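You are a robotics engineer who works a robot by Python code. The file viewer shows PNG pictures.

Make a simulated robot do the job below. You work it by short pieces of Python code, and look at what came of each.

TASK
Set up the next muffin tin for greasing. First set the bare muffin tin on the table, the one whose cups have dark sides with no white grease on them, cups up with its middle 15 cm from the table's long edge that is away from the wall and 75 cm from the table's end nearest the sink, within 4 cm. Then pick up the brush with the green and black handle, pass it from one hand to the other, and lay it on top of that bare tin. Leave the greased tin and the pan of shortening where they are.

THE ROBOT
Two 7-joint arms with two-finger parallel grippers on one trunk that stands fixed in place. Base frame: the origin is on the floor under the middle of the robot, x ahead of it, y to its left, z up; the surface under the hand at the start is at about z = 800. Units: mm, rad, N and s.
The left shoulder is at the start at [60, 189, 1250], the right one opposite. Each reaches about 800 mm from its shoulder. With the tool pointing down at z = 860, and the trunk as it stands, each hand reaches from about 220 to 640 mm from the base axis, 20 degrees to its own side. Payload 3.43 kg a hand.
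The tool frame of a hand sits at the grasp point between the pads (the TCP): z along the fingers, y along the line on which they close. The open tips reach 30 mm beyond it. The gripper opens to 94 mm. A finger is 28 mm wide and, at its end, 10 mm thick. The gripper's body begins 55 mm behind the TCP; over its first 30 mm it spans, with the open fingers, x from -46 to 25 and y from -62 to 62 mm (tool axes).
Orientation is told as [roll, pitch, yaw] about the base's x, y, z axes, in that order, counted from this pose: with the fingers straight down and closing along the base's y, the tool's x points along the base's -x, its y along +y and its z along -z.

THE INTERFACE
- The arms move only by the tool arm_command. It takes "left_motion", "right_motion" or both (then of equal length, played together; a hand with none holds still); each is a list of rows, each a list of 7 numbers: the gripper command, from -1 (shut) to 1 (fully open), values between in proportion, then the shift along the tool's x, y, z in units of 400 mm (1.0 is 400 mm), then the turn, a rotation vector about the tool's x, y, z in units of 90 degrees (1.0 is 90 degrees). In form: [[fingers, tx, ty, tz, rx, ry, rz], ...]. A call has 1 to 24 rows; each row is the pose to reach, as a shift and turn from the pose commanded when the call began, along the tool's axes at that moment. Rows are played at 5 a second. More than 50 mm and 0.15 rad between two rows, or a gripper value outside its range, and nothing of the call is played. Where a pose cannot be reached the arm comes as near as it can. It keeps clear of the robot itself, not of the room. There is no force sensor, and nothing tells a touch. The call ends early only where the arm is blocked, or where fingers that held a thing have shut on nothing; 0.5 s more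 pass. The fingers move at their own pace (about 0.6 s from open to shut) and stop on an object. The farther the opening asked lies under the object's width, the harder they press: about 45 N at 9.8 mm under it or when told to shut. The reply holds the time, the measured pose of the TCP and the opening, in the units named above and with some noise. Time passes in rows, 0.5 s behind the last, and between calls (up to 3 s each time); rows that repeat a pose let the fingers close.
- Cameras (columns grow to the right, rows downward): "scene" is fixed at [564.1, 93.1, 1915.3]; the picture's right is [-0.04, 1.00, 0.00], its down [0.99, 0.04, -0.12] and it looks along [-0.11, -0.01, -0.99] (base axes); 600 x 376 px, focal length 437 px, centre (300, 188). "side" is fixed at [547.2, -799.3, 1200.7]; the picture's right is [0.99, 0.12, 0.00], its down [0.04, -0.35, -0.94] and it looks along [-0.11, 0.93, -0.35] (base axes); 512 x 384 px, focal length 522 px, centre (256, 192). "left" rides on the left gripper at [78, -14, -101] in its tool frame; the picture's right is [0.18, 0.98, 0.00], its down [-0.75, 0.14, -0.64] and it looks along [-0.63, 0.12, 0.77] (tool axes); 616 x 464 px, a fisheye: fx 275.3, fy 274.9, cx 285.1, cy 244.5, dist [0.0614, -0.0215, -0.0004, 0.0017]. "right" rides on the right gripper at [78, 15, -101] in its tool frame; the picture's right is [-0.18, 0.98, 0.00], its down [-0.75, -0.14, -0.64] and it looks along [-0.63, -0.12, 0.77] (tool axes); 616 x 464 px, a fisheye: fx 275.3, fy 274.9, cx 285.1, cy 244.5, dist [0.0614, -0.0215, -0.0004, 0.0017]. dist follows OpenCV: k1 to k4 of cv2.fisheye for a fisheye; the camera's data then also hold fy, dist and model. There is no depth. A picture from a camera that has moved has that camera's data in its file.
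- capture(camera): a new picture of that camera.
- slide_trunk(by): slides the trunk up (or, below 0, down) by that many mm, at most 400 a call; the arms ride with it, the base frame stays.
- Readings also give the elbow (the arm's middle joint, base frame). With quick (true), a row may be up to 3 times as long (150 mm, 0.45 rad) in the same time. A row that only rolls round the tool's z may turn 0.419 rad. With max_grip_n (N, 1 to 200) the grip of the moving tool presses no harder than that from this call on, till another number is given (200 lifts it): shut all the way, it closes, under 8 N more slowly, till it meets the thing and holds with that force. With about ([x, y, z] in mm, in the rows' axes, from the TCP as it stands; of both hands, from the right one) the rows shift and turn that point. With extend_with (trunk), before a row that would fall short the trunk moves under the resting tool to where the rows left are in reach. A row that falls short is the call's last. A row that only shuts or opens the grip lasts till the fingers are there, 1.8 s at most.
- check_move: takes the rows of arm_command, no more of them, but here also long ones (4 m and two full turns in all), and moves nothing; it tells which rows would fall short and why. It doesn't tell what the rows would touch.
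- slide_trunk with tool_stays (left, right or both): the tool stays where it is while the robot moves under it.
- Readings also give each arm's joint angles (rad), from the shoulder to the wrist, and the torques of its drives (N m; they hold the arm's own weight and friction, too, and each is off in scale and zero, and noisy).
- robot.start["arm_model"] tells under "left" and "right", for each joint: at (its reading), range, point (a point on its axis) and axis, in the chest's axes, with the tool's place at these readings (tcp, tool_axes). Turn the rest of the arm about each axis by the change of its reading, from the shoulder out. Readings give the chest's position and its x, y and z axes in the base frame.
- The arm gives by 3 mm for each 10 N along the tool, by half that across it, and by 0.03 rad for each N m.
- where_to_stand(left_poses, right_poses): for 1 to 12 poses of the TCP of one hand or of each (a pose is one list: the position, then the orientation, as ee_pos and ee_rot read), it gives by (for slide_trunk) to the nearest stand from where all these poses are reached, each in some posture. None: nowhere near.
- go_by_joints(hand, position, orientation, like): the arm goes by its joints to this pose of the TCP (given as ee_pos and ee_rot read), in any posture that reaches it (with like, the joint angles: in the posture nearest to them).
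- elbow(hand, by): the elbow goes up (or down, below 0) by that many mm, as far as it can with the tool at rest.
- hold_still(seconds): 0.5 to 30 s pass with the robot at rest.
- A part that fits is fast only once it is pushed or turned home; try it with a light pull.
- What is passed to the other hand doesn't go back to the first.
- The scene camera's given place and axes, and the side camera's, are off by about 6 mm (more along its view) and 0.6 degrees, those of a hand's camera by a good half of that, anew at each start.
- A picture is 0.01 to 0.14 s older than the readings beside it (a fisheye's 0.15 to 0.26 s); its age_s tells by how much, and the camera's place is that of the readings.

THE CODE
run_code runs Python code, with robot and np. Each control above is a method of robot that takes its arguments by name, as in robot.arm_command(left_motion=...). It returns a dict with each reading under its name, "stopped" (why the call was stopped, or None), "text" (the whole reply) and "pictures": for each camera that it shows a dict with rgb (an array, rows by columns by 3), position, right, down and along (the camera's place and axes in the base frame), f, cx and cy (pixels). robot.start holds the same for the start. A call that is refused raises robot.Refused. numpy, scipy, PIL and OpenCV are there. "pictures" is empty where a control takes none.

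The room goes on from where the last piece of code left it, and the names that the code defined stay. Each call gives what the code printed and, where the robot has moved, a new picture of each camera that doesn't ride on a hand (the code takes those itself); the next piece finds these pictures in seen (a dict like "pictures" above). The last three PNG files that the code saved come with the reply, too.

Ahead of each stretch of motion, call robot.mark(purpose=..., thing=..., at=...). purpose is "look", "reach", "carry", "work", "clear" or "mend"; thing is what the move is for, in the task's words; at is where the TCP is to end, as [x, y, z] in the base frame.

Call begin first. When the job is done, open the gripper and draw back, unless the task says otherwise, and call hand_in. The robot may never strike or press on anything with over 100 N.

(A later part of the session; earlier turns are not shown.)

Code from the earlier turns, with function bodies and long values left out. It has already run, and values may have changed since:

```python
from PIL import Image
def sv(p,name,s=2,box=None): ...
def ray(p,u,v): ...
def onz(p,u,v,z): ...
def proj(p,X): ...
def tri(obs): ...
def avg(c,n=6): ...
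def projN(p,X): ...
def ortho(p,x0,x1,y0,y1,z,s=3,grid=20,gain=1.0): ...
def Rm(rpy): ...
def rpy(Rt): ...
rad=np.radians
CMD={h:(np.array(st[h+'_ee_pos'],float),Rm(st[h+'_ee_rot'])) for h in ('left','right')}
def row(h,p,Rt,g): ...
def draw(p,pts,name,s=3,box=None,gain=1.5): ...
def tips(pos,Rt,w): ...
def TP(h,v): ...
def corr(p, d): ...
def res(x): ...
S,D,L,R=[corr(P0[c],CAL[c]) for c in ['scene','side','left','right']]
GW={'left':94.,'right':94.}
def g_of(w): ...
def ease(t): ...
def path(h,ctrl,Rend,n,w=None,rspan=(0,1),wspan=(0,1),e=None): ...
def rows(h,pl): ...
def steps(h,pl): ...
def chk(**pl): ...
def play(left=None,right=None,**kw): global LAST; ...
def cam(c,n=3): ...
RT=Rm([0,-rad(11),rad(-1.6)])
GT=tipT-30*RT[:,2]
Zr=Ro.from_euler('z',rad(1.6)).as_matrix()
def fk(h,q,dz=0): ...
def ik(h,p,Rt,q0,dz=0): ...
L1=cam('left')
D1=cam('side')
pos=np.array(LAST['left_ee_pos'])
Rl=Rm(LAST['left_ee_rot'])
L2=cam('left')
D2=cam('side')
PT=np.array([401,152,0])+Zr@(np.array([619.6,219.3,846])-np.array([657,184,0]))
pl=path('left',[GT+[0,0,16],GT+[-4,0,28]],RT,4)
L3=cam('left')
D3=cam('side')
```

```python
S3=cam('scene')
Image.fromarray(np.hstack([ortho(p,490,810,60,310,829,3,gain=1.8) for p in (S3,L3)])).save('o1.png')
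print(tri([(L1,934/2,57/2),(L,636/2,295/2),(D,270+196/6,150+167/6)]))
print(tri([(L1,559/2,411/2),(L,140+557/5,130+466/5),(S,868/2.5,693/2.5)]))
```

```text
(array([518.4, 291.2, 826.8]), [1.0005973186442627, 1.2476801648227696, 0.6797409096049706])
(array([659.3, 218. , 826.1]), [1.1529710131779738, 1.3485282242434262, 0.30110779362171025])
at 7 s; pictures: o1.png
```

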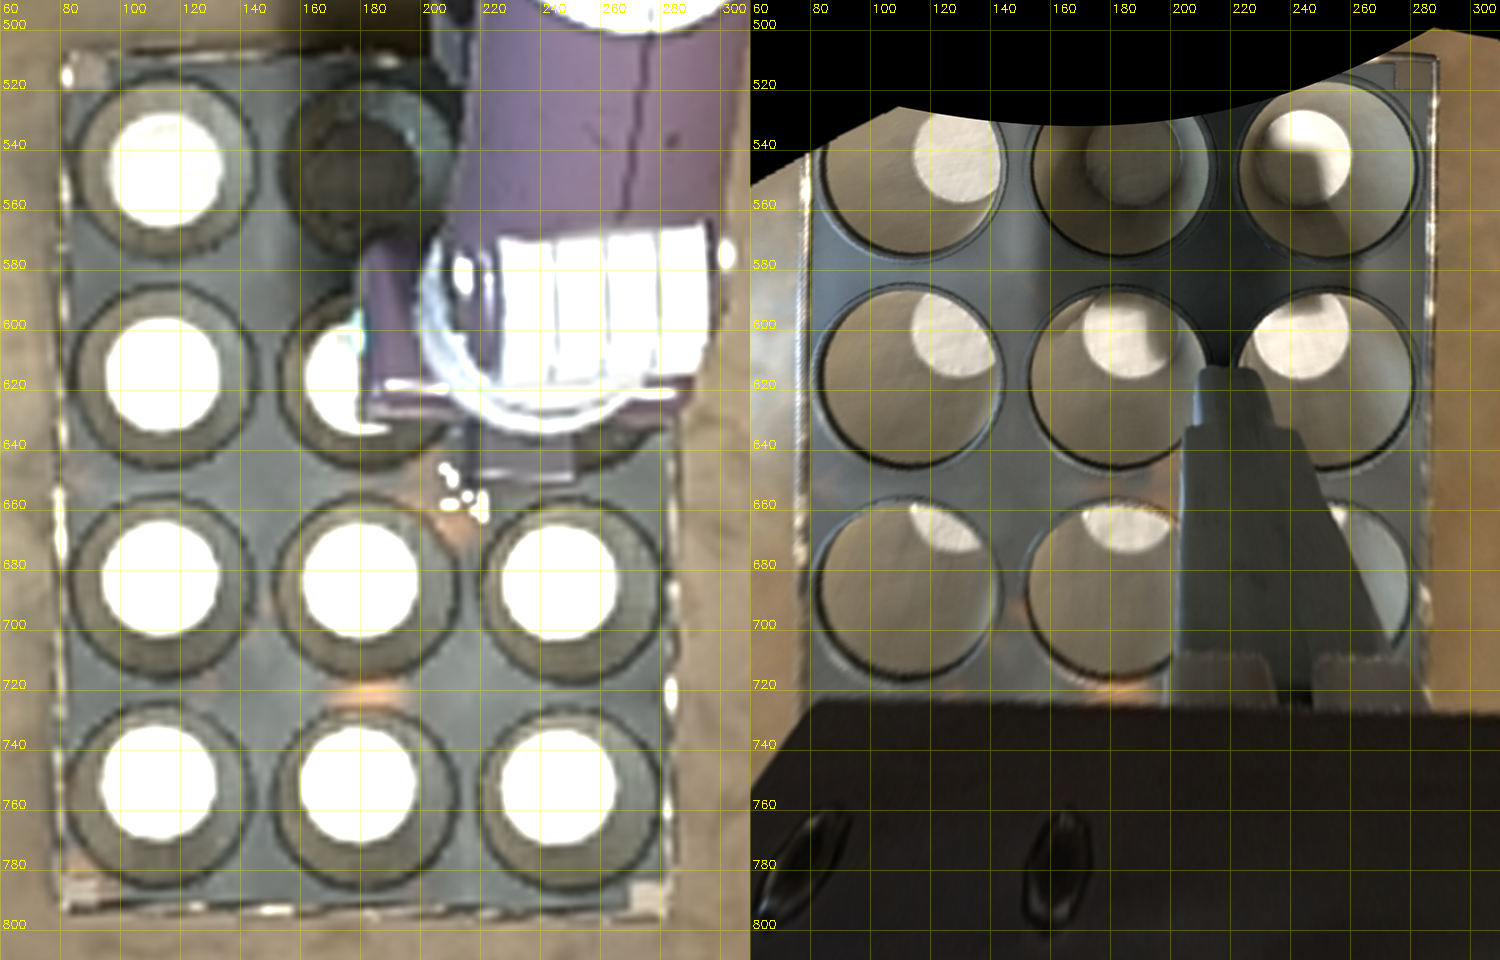

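```python
RT=Rm([0,-rad(11),rad(-0.4)])
G2=np.array([612,217,842.]); PT=G2+[-255,-31,0]
robot.mark(purpose='mend',thing='bare muffin tin',at=[float(v) for v in G2])
p0,Rc=CMD['left']; GW['left']=76
pl=[(p0,Rc,76)]+path('left',[G2],RT,3)
r=play(left=pl)
if not r['stopped'] and abs(r['left_ee_pos'][2]-842)<2.5 and abs(r['left_width']-76)<3:
    robot.mark(purpose='carry',thing='bare muffin tin',at=[float(v) for v in PT])
    pl=path('left',[PT],RT,16)
    play(left=pl)
L4=cam('left'); D4=cam('side'); S4=cam('scene')
Image.fromarray(np.hstack([ortho(p,220,580,20,290,828,2,gain=1.6) for p in (S4,L4,D4)])).save('o1.png')
```

```text
left cmd [612. 217. 842.] [0.0, -0.192, -0.007]
stopped: None
time_s: 8.6
left_ee_pos: [611.8, 218.8, 843.9]
left_ee_rot: [0.002, -0.189, -0.008]
left_width: 75.9
left_joint angles: [0.058, 1.417, 0.175, 0.874, 0.024, 0.483, -0.087]
left_joint torques: [1.91, -17.74, -8.94, -4.36, -0.12, 0.16, -0.13]
left_elbow: [373.9, 208.4, 1237.5]
right_ee_pos: [385.8, -149.3, 1019.0]
right_ee_rot: [-0.002, 0.002, -0.001]
right_width: 94.1
right_joint angles: [-0.122, 0.162, 0.883, 1.662, 0.0, 0.435, 0.124]
right_joint torques: [0.4, -10.58, -6.38, -2.4, 0.07, 0.05, 0.07]
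right_elbow: [238.5, -168.3, 1457.8]
left joints allow a turn about the tool's z of: [2.793, -2.967]
trunk travel left (down, up): [-822.0, 168.0]
chest position: [2.7, 0.2, 1248.5]
chest axes: [[1.0, 0.0, -0.0021], [0.0, 1.0, -0.0002], [0.0021, 0.0002, 1.0]]
left cmd [357. 186. 842.] [0.0, -0.192, -0.007]
stopped: None
time_s: 12.3
left_ee_pos: [357.1, 187.3, 844.2]
left_ee_rot: [0.002, -0.191, -0.008]
left_width: 75.9
left_joint angles: [-0.007, 0.386, 1.482, 1.196, 0.01, -0.117, -0.012]
left_joint torques: [2.32, -9.45, -5.25, -0.98, -0.19, 0.32, -0.1]
left_elbow: [262.4, 188.1, 1316.4]
right_ee_pos: [385.9, -149.5, 1018.9]
right_ee_rot: [-0.002, 0.002, -0.001]
right_width: 94.1
right_joint angles: [-0.122, 0.185, 0.831, 1.693, 0.0, 0.433, 0.122]
right_joint torques: [0.33, -11.1, -6.28, -2.36, 0.06, 0.03, 0.08]
right_elbow: [241.3, -166.6, 1455.3]
left joints allow a turn about the tool's z of: [3.316, -3.491]
trunk travel left (down, up): [-822.0, 168.0]
chest position: [2.3, -0.4, 1245.4]
chest axes: [[1.0, 0.0, -0.0015], [0.0, 1.0, -0.0001], [0.0015, 0.0001, 1.0]]
at 12 s; pictures: scene, side, o1.png
```

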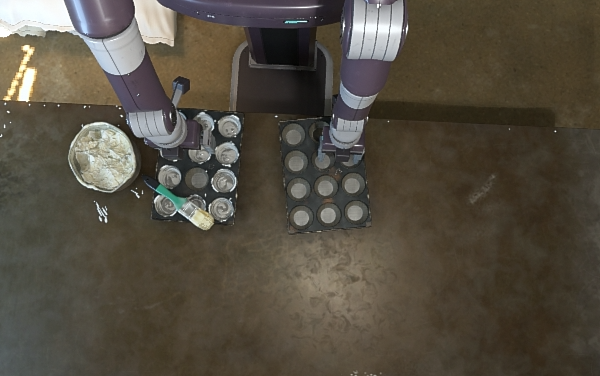

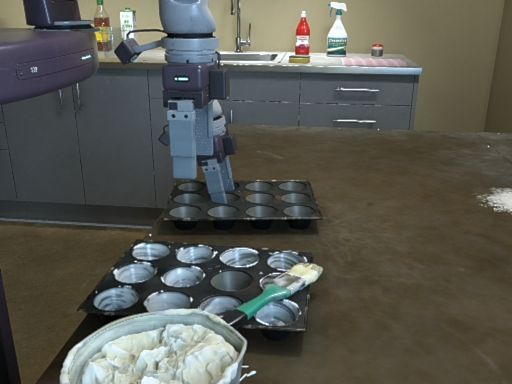

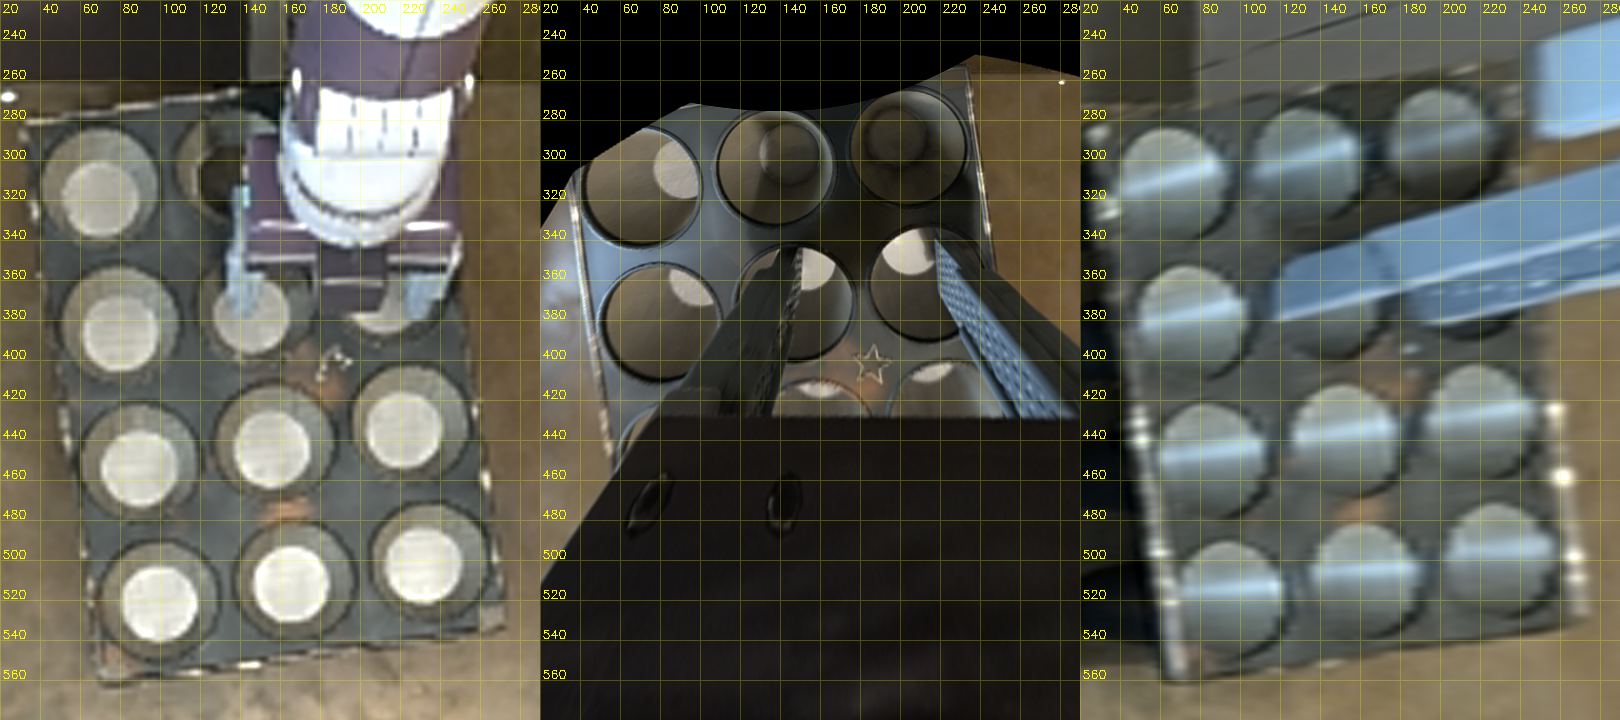

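```python
R4=cam('right',5)
Image.fromarray(np.hstack([ortho(p,410,580,-320,-100,836,3.5,gain=1.1) for p in (S4,R4)])).save('o1.png')
Image.fromarray(np.vstack([np.hstack([ortho(p,280,500,-500,-260,z,2,gain=1.1) for p in (S4,R4,D4)]) for z in (870,890)])).save('o2.png')
```

```text
at 12 s; pictures: o1.png, o2.png
```

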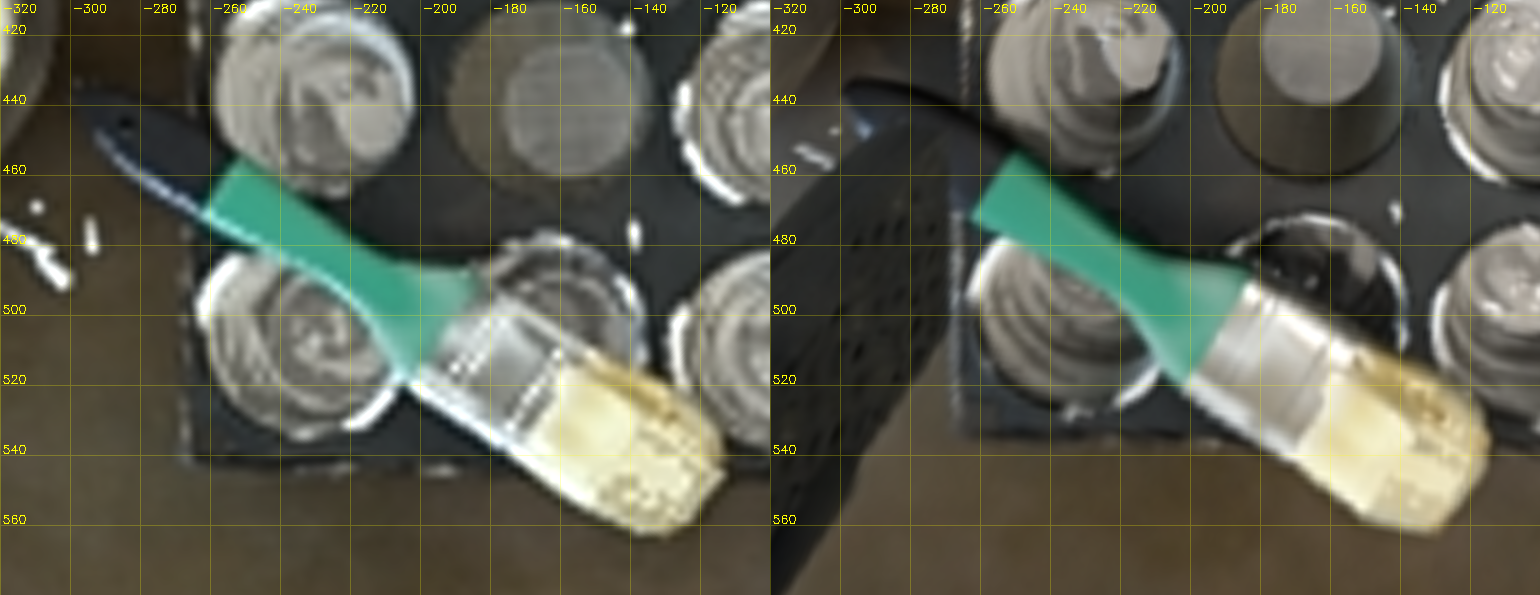

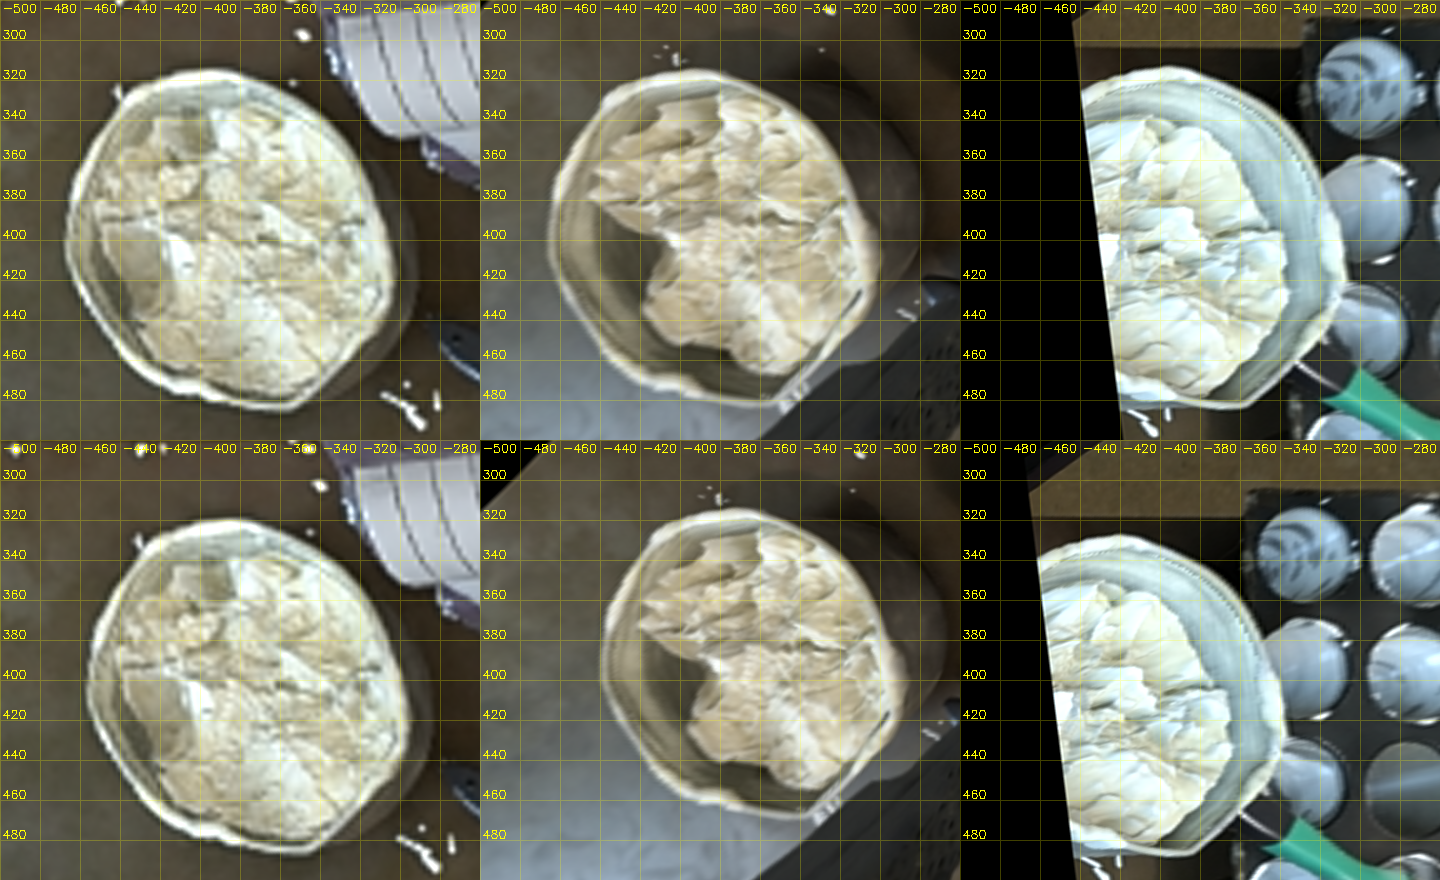

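```python
def dirv(a): return np.array([np.cos(rad(a)),np.sin(rad(a)),0])
RB=Rm([0,0,rad(57.7)]); GB=np.array([462,-259.5,859.5]); preB=GB+[0,0,45]
psi=105; HR=np.array([450,-30,930.]); RHR=Rm([0,0,rad(psi)])
RHL=Rm([0,-rad(15),rad(psi-180)])
cL=HR+[0,0,-26]+95*dirv(psi); HL=cL-21*RHL[:,2]; preL=HL-45*RHL[:,2]
RPL=Rm([0,-rad(15),rad(8)])
tc=np.array([407,151.5,0]); 
for side_ in (-1,1):
    cP=tc-35*dirv(8)+side_*33.5*dirv(98)+[0,0,835]; PL=cP-21*RPL[:,2]; print(PL)
    upL=np.array([375,190,950.])
    chk(left=[(CMD['left'][0]+[0,0,40],RT,76),(upL,RT,76),(upL,RT,76),(preL,RHL,70),(HL,RHL,70),(HL,RHL,70),(PL+[0,0,50],RPL,70),(PL,RPL,70)],
    right=[(preB,RB,50),(GB,RB,50),(GB+[0,0,70],RB,50),(HR,RHR,20),(HR,RHR,20),(HR+[0,-100,60],RHR,60),(HR+[0,-100,60],RHR,60),(HR+[0,-100,60],RHR,60)])
```

```text
[371.6 112.7 855.3]
left max step (np.float64(122.12880096642797), 1.4486232791552933)
right max step (np.float64(229.81405527077754), 1.008056604586036)
every row is in reach
[362.3 179.  855.3]
left max step (np.float64(129.3080365856186), 1.4486232791552933)
right max step (np.float64(229.81405527077754), 1.008056604586036)
every row is in reach
at 12 s; pictures: scene, side
```

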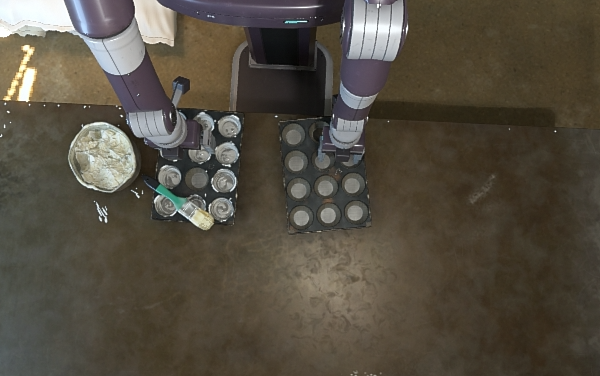

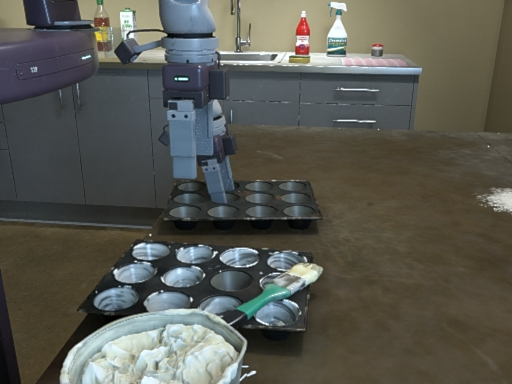

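```python
upL=np.array([378,180,955.])
robot.mark(purpose='clear',thing='bare muffin tin',at=[float(v) for v in upL])
r=play(left=path('left',[CMD['left'][0]+[1,0,70],upL],RT,5))
if not r['stopped']:
    robot.mark(purpose='reach',thing='brush with the green and black handle',at=[float(v) for v in GB])
    pl=path('right',[[455,-250,1000],preB],RB,11,w=50); print(steps('right',pl))
    play(right=pl)
R5=cam('right'); D5=cam('side'); S5=cam('scene'); L5=cam('left')
pos=np.array(LAST['right_ee_pos']); Rr_=Rm(LAST['right_ee_rot'])
draw(R5,tips(pos,Rr_,LAST['right_width']),'r1.png',2,None,1.5)
Image.fromarray(ortho(R5,400,580,-330,-100,836,4,gain=1.4)).save('o1.png')
draw(D5,tips(pos,Rr_,LAST['right_width']),'d1.png',6,(160,200,340,350),1.3);
```

```text
left cmd [378. 180. 955.] [0.0, -0.192, -0.007]
stopped: None
time_s: 14.0
left_ee_pos: [378.1, 181.7, 955.9]
left_ee_rot: [0.002, -0.189, -0.008]
left_width: 75.9
left_joint angles: [-0.026, 0.07, 1.265, 1.539, -0.066, 0.073, 0.082]
left_joint torques: [1.82, -8.86, -7.04, -2.35, -0.05, 0.09, -0.2]
left_elbow: [236.7, 184.2, 1411.4]
right_ee_pos: [385.8, -149.4, 1019.0]
right_ee_rot: [-0.002, 0.002, -0.001]
right_width: 94.1
right_joint angles: [-0.122, 0.161, 0.89, 1.651, 0.0, 0.442, 0.122]
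right_joint torques: [0.35, -10.5, -6.45, -2.48, 0.04, 0.05, 0.08]
right_elbow: [240.7, -166.8, 1456.2]
left joints allow a turn about the tool's z of: [5.76, -2.967]
trunk travel left (down, up): [-821.0, 169.0]
chest position: [2.3, -0.6, 1248.5]
chest axes: [[1.0, 0.0, -0.0013], [0.0, 1.0, -0.0002], [0.0013, 0.0002, 1.0]]
(np.float64(22.694670792751722), 0.125723062630565)
right cmd [ 462.  -259.5  904.5] [0.0, 0.0, 1.007]
stopped: None
time_s: 17.3
left_ee_pos: [378.5, 181.0, 956.0]
left_ee_rot: [0.002, -0.191, -0.01]
left_width: 75.9
left_joint angles: [-0.028, 0.066, 1.269, 1.539, -0.073, 0.073, 0.091]
left_joint torques: [2.02, -8.7, -6.9, -2.51, -0.15, 0.04, -0.11]
left_elbow: [232.4, 181.7, 1411.4]
right_ee_pos: [460.5, -259.0, 905.0]
right_ee_rot: [-0.003, 0.0, 1.011]
right_width: 49.1
right_joint angles: [0.173, 0.702, 0.812, 1.206, -0.003, 0.421, -1.178]
right_joint torques: [0.05, -15.47, -6.44, -2.24, 0.05, 0.1, 0.08]
right_elbow: [319.4, -232.6, 1347.4]
right joints allow a turn about the tool's z of: [4.189, -1.745]
trunk travel left (down, up): [-821.0, 169.0]
chest position: [2.8, -1.1, 1248.5]
chest axes: [[1.0, 0.0, -0.0017], [0.0, 1.0, 0.0002], [0.0017, -0.0002, 1.0]]
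at 17 s; pictures: scene, side, r1.png, o1.png, d1.png
```

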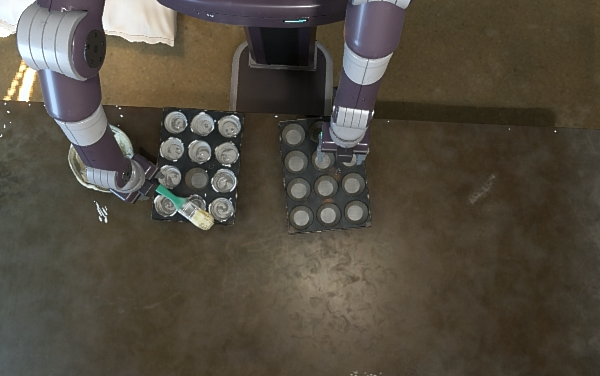

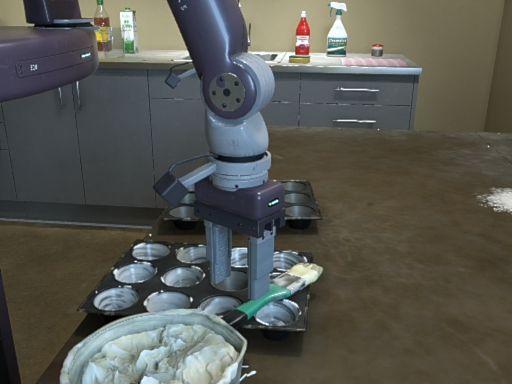

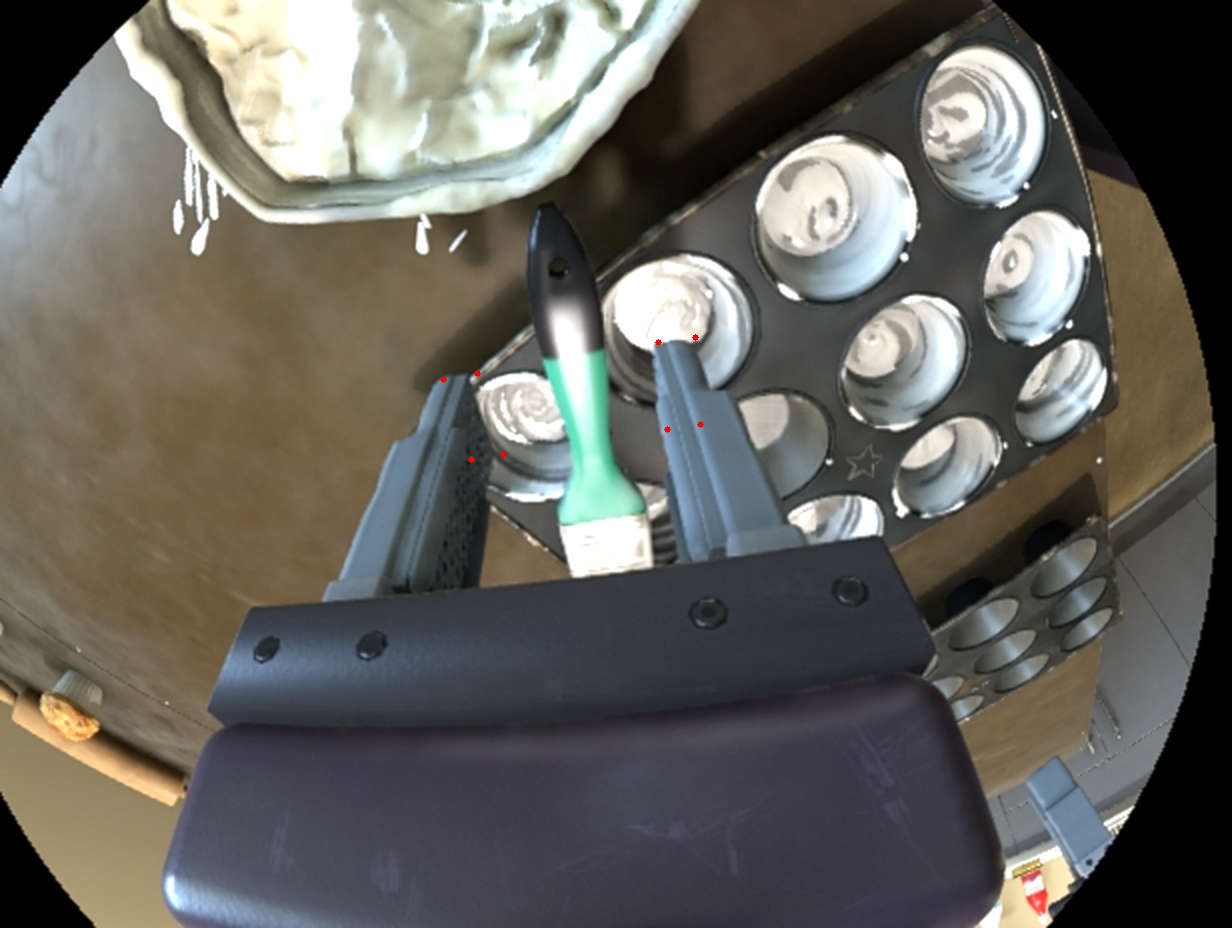

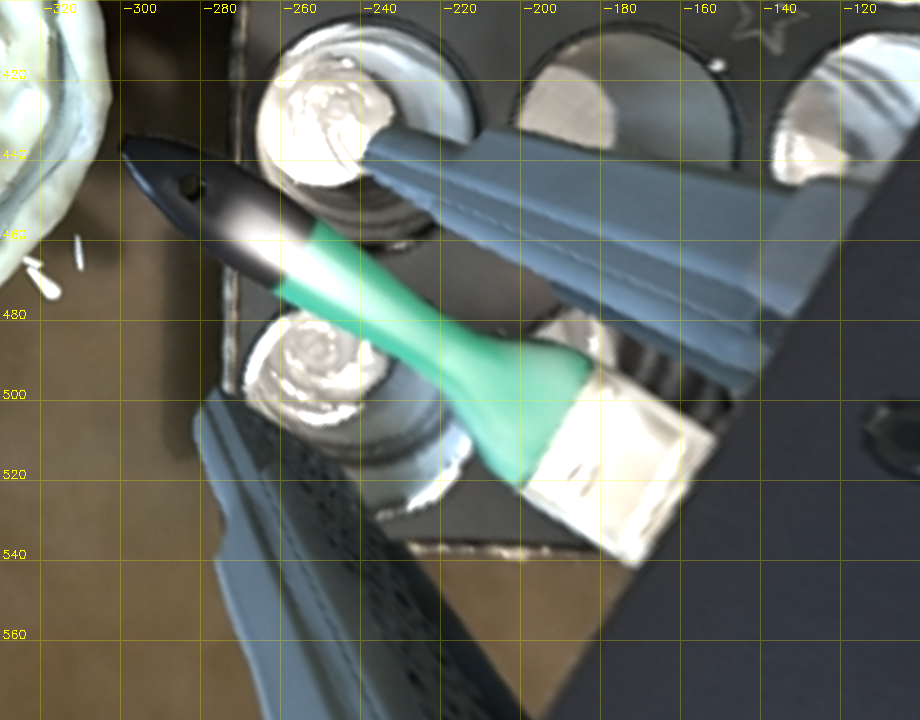

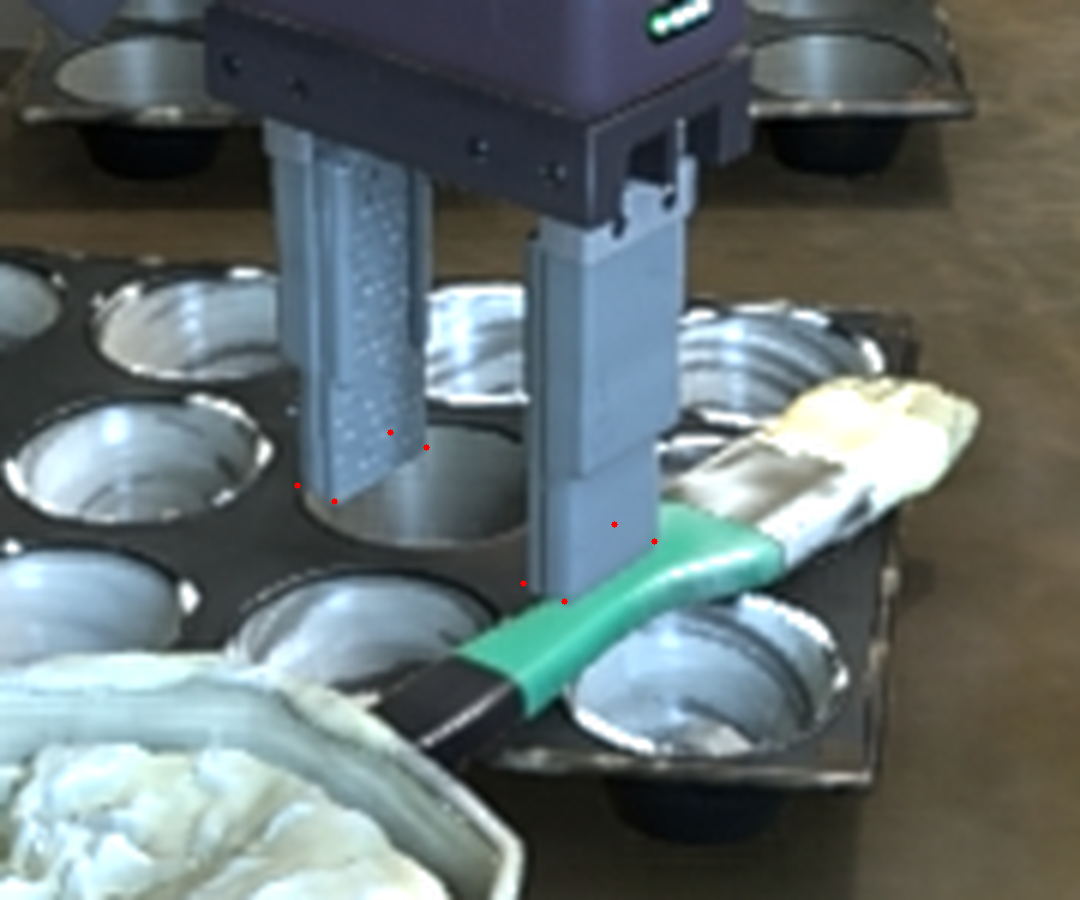

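```python
print('star',tri([(R5,864/2,461/2),(R,610/2,272/2)]))
print('dot',tri([(R5,904/2,258/2),(R,416/2,190/2)]))
print('dot2',tri([(R5,829/2,462/2),(R,140+778/5,130+(745-650)/5),(D,205+138/9,245+235/9)]))
print('br1',tri([(R5,602/2,350/2),(R,140+365/5,130+(992-650)/5),(D,205+280/9,245+573/9)]))
print('br2',tri([(R5,546/2,358/2),(R,140+343/5,130+(1060-650)/5),(D,205+370/9,245+615/9)]))
print('end',tri([(R5,547/2,204/2),(R,140+160/5,130+(958-650)/5)]))
print('fer',tri([(R5,603/2,519/2),(D,205+685/9,245+370/9),(R,140+643/5,130+(1120-650)/5)]))
print('gnr',tri([(R5,995/2,5/2),(D,232/3,932/3),(R,299/2,70/2)]))
for z in (826,828,830): print(z,onz(D,205+388/9,245+670/9,z))
```

```text
star (array([ 403.4, -130.7,  826.9]), [0.03126014414077007, 0.03126014414076134])
dot (array([ 344.7, -215. ,  836.2]), [8.432164141405654, 8.432164141405709])
dot2 (array([ 416.4, -143.2,  827.8]), [0.5121622904597305, 0.024062067662684827, 0.48960917647667185])
br1 (array([ 455.4, -250.7,  836.7]), [0.3779217875500652, 0.312748293530879, 0.4046347363157992])
br2 (array([ 470.5, -262.1,  839.2]), [0.5102212016215928, 0.9628515504507306, 0.910618077146247])
end (array([ 435.3, -299.3,  835.1]), [0.055221199261521005, 0.0552211992614827])
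fer (array([ 505.8, -192. ,  837.5]), [0.13505876962936614, 1.1308078488113, 1.1244366809159179])
gnr (array([ 258.4, -263.9,  823.6]), [5.59303650627548, 3.9048308059693877, 1.9581241797002935])
826 [ 471.1 -255.4  826. ]
828 [ 471.5 -258.3  828. ]
830 [ 471.9 -261.3  830. ]
at 17 s; pictures: none, as the robot has not moved
```

```python
GB=np.array([461.8,-260,858.2])
r=play(right=path('right',[GB],RB,4))
if not r['stopped'] and r['right_ee_pos'][2]<861:
    r=play(right=[(GB,RB,0)])
R6=cam('right'); D6=cam('side')
draw(R6,[],'r1.png',2,None,1.3); draw(D6,[],'d1.png',6,(160,200,340,350),1.3);
```

```text
right cmd [ 461.8 -260.   858.2] [0.0, 0.0, 1.007]
stopped: None
time_s: 18.4
left_ee_pos: [378.6, 180.9, 956.0]
left_ee_rot: [0.002, -0.191, -0.01]
left_width: 75.9
left_joint angles: [-0.028, 0.066, 1.269, 1.539, -0.073, 0.073, 0.091]
left_joint torques: [1.94, -8.34, -7.03, -2.66, -0.15, 0.13, -0.08]
left_elbow: [232.4, 181.7, 1411.4]
right_ee_pos: [461.7, -259.0, 858.8]
right_ee_rot: [-0.001, 0.002, 1.011]
right_width: 49.1
right_joint angles: [0.173, 0.852, 0.806, 1.112, -0.003, 0.37, -1.178]
right_joint torques: [0.16, -15.58, -6.12, -2.49, -0.03, -0.1, 0.1]
right_elbow: [331.1, -237.6, 1306.3]
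right joints allow a turn about the tool's z of: [4.189, -1.745]
trunk travel left (down, up): [-821.0, 169.0]
chest position: [3.4, 0.0, 1248.0]
chest axes: [[1.0, 0.0, -0.0019], [0.0, 1.0, 0.0003], [0.0019, -0.0003, 1.0]]
right cmd [ 461.8 -260.   858.2] [0.0, 0.0, 1.007]
stopped: None
time_s: 19.2
left_ee_pos: [378.5, 181.0, 956.0]
left_ee_rot: [0.002, -0.191, -0.01]
left_width: 75.9
left_joint angles: [-0.028, 0.066, 1.269, 1.539, -0.073, 0.073, 0.091]
left_joint torques: [2.28, -8.65, -7.32, -2.61, -0.16, 0.07, -0.08]
left_elbow: [232.4, 181.7, 1411.4]
right_ee_pos: [461.6, -259.2, 858.8]
right_ee_rot: [-0.001, 0.002, 1.011]
right_width: 21.8
right_joint angles: [0.173, 0.852, 0.806, 1.112, -0.002, 0.37, -1.18]
right_joint torques: [0.16, -15.87, -6.11, -2.03, -0.05, 0.08, 0.08]
right_elbow: [331.1, -237.6, 1306.3]
right joints allow a turn about the tool's z of: [4.189, -1.745]
trunk travel left (down, up): [-821.0, 169.0]
chest position: [3.3, 0.1, 1248.0]
chest axes: [[1.0, 0.0, -0.0017], [0.0, 1.0, 0.0002], [0.0017, -0.0002, 1.0]]
at 19 s; pictures: scene, side, r1.png, d1.png
```

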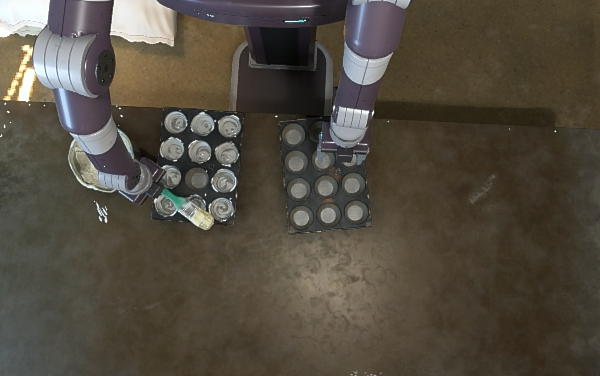

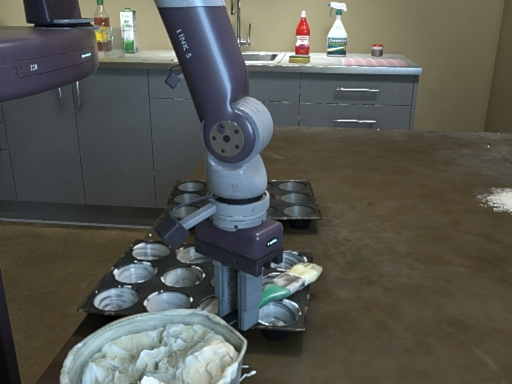

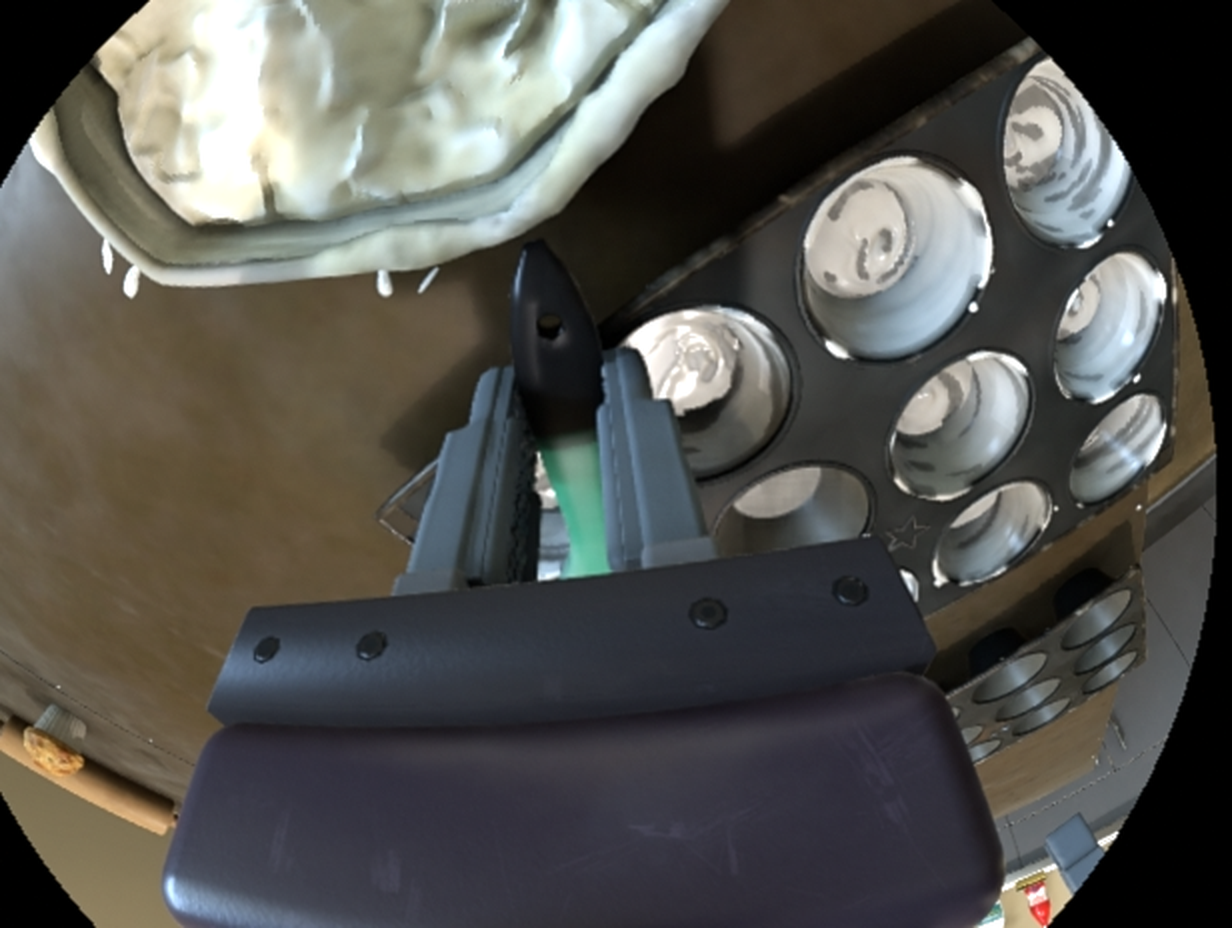

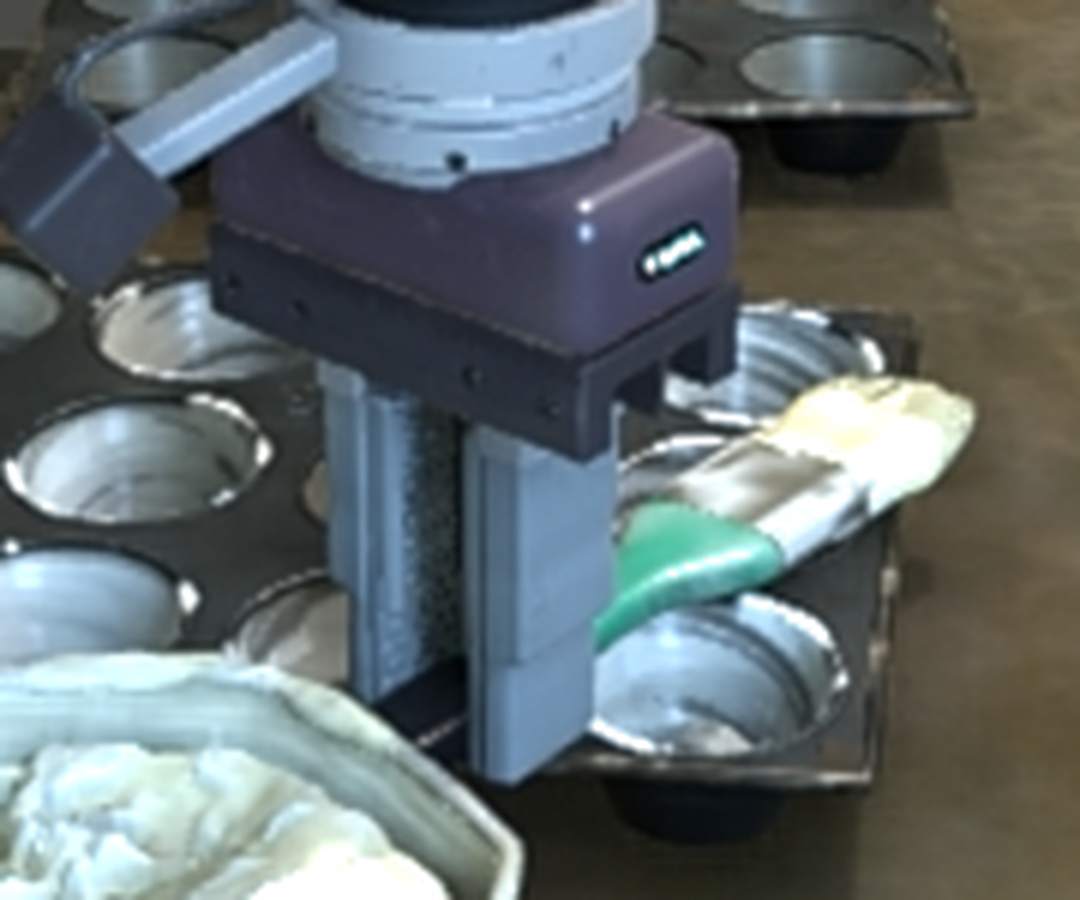

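```python
robot.mark(purpose='carry',thing='brush with the green and black handle',at=[float(v) for v in HR])
r=play(right=path('right',[GB+[0,2,20],GB+[0,20,32]],RB,4))
R7=cam('right'); D7=cam('side')
draw(R7,[],'r1.png',2,None,1.3)
dl=np.array(r['right_ee_pos'])-[461.6,-259.2,858.8]
draw(D7,[np.array([505.8,-192,837.5])+dl,onz(D6,160+975/6,200+412/6,836)+dl],'d1.png',6,(160,180,340,330),1.3);
```

```text
right cmd [ 461.8 -240.   890.2] [0.0, 0.0, 1.007]
stopped: None
time_s: 20.5
left_ee_pos: [378.6, 181.0, 956.0]
left_ee_rot: [0.002, -0.191, -0.01]
left_width: 75.9
left_joint angles: [-0.028, 0.066, 1.269, 1.539, -0.073, 0.073, 0.091]
left_joint torques: [1.8, -8.26, -7.38, -2.31, -0.14, 0.08, -0.13]
left_elbow: [232.4, 181.7, 1411.4]
right_ee_pos: [459.6, -239.0, 891.5]
right_ee_rot: [0.0, 0.003, 1.008]
right_width: 21.8
right_joint angles: [0.124, 0.738, 0.817, 1.192, -0.007, 0.394, -1.127]
right_joint torques: [-0.01, -16.1, -6.68, -2.22, 0.12, 0.13, 0.11]
right_elbow: [325.1, -223.3, 1334.7]
right joints allow a turn about the tool's z of: [4.014, -1.745]
trunk travel left (down, up): [-821.0, 169.0]
chest position: [3.2, 0.1, 1247.9]
chest axes: [[1.0, 0.0, -0.0017], [0.0, 1.0, 0.0002], [0.0017, -0.0002, 1.0]]
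at 20 s; pictures: scene, side, r1.png, d1.png
```

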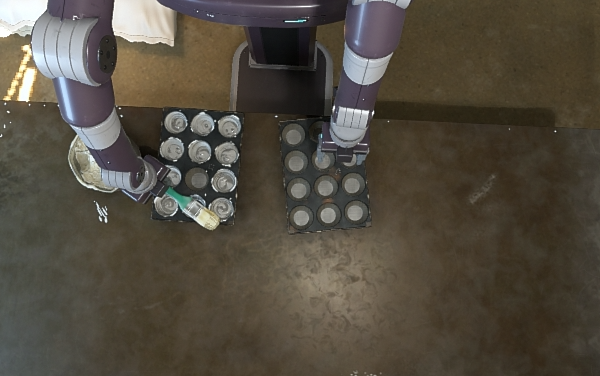

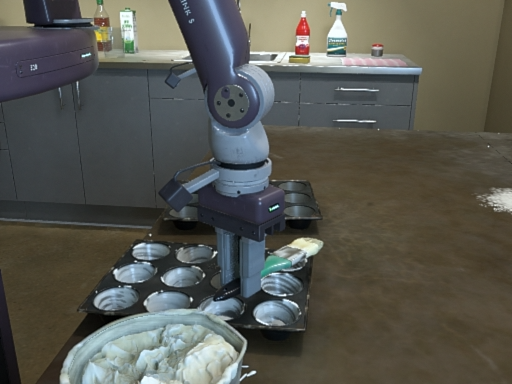

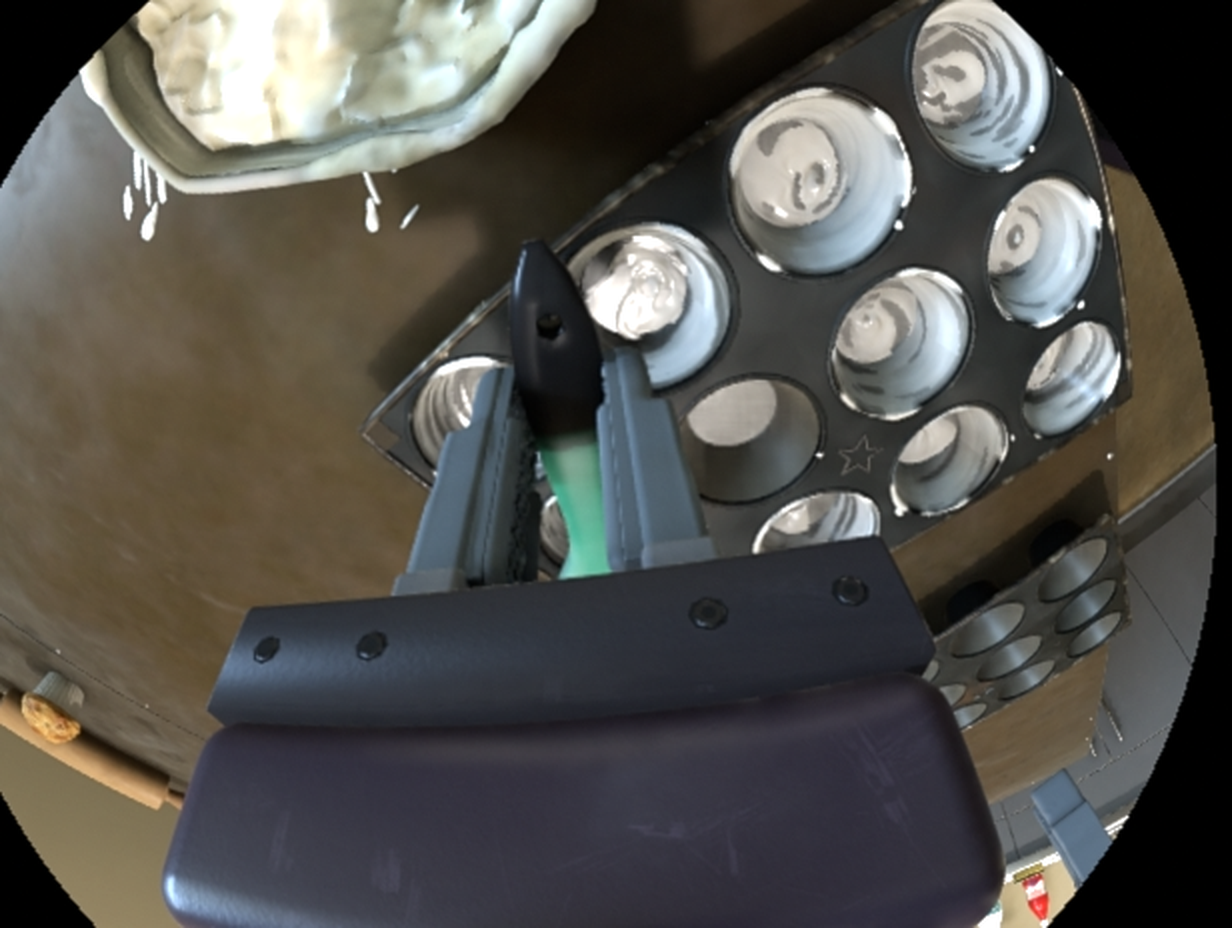

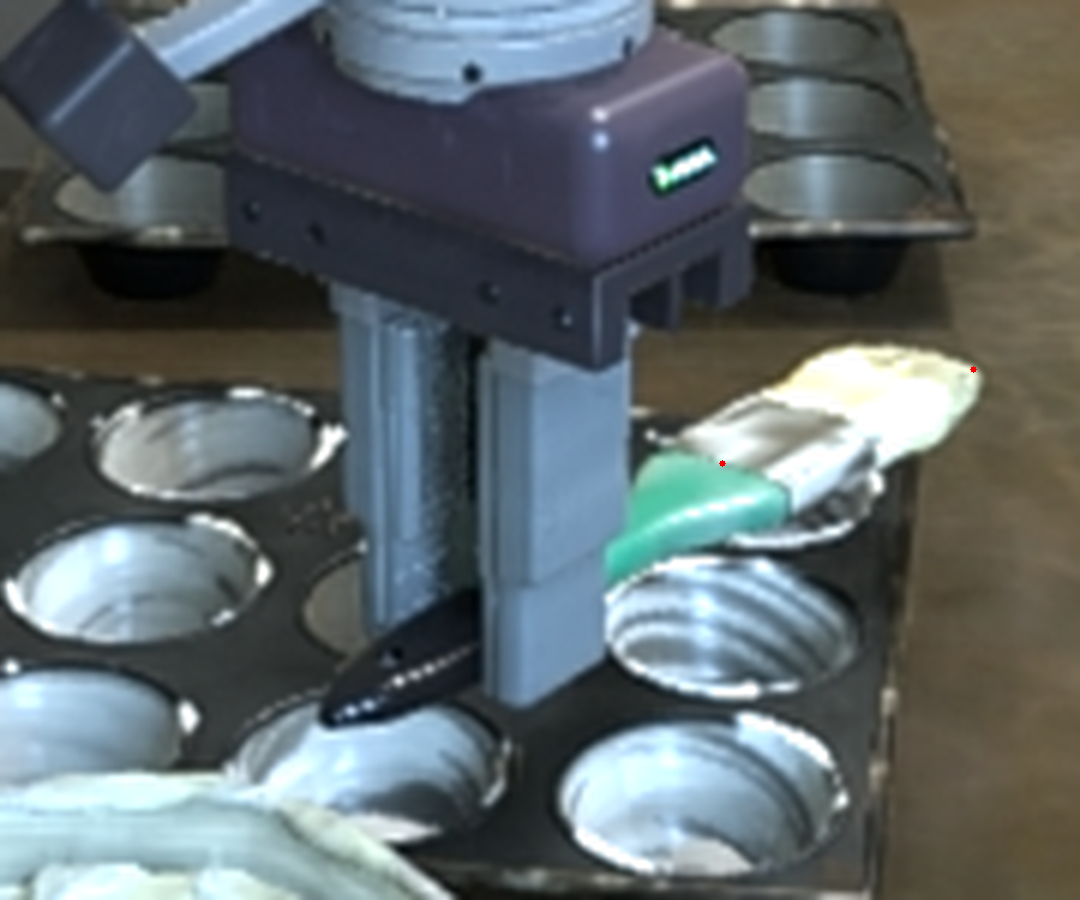

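```python
cL=HR+[0,0,-26]+96*dirv(psi); HL=cL-21*RHL[:,2]; preL=HL-45*RHL[:,2]
pr=path('right',[[458,-170,930],HR],RHR,14)
pl=path('left',[[392,160,980],preL],RHL,14,w=66)
t=chk(left=pl,right=pr)
if 'every row' in t:
    r=play(left=pl,right=pr)
    L8=cam('left'); R8=cam('right'); D8=cam('side'); S8=cam('scene')
    pR=np.array(r['right_ee_pos']); RR=Rm(r['right_ee_rot'])
    fer=[pR+RR@np.array([-a,b,23]) for a in (80.5,115) for b in(-17,17)]
    draw(L8,fer,'l1.png',2,None,1.3)
    Image.fromarray(ortho(L8,340,520,-80,170,908,4,gain=1.3)).save('o1.png')
    draw(D8,fer,'d1.png',5,(140,70,340,260),1.3)
    print(cL,HL)
```

```text
left max step (np.float64(12.185498885537639), 0.12732090979418476)
right max step (np.float64(21.933272434049076), 0.08062861417631541)
every row is in reach
left cmd [420.7  79.2 967.8] [0.0, -0.262, -1.309]
right cmd [450. -30. 930.] [0.0, 0.0, 1.833]
stopped: None
time_s: 23.6
left_ee_pos: [420.2, 79.3, 968.6]
left_ee_rot: [-0.001, -0.255, -1.309]
left_width: 67.0
left_joint angles: [-0.169, 0.119, 1.401, 1.07, 0.501, 0.496, -1.574]
left_joint torques: [2.09, -10.42, -7.62, -3.4, 0.07, 0.24, -0.14]
left_elbow: [237.4, 162.8, 1380.3]
right_ee_pos: [450.0, -28.7, 932.4]
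right_ee_rot: [-0.003, -0.002, 1.834]
right_width: 21.8
right_joint angles: [-0.391, 0.668, 0.766, 1.218, 0.005, 0.483, -1.447]
right_joint torques: [0.87, -16.13, -6.73, -2.47, 0.18, -0.08, 0.06]
right_elbow: [302.0, -89.4, 1360.8]
left joints allow a turn about the tool's z of: [1.396, -5.236]
right joints allow a turn about the tool's z of: [4.363, -1.571]
trunk travel left (down, up): [-821.0, 169.0]
chest position: [2.4, 0.2, 1248.6]
chest axes: [[1.0, 0.0, -0.0018], [0.0, 1.0, -0.0003], [0.0018, 0.0003, 1.0]]
[425.2  62.7 904. ] [423.7  68.  924.3]
at 24 s; pictures: scene, side, l1.png, o1.png, d1.png
```

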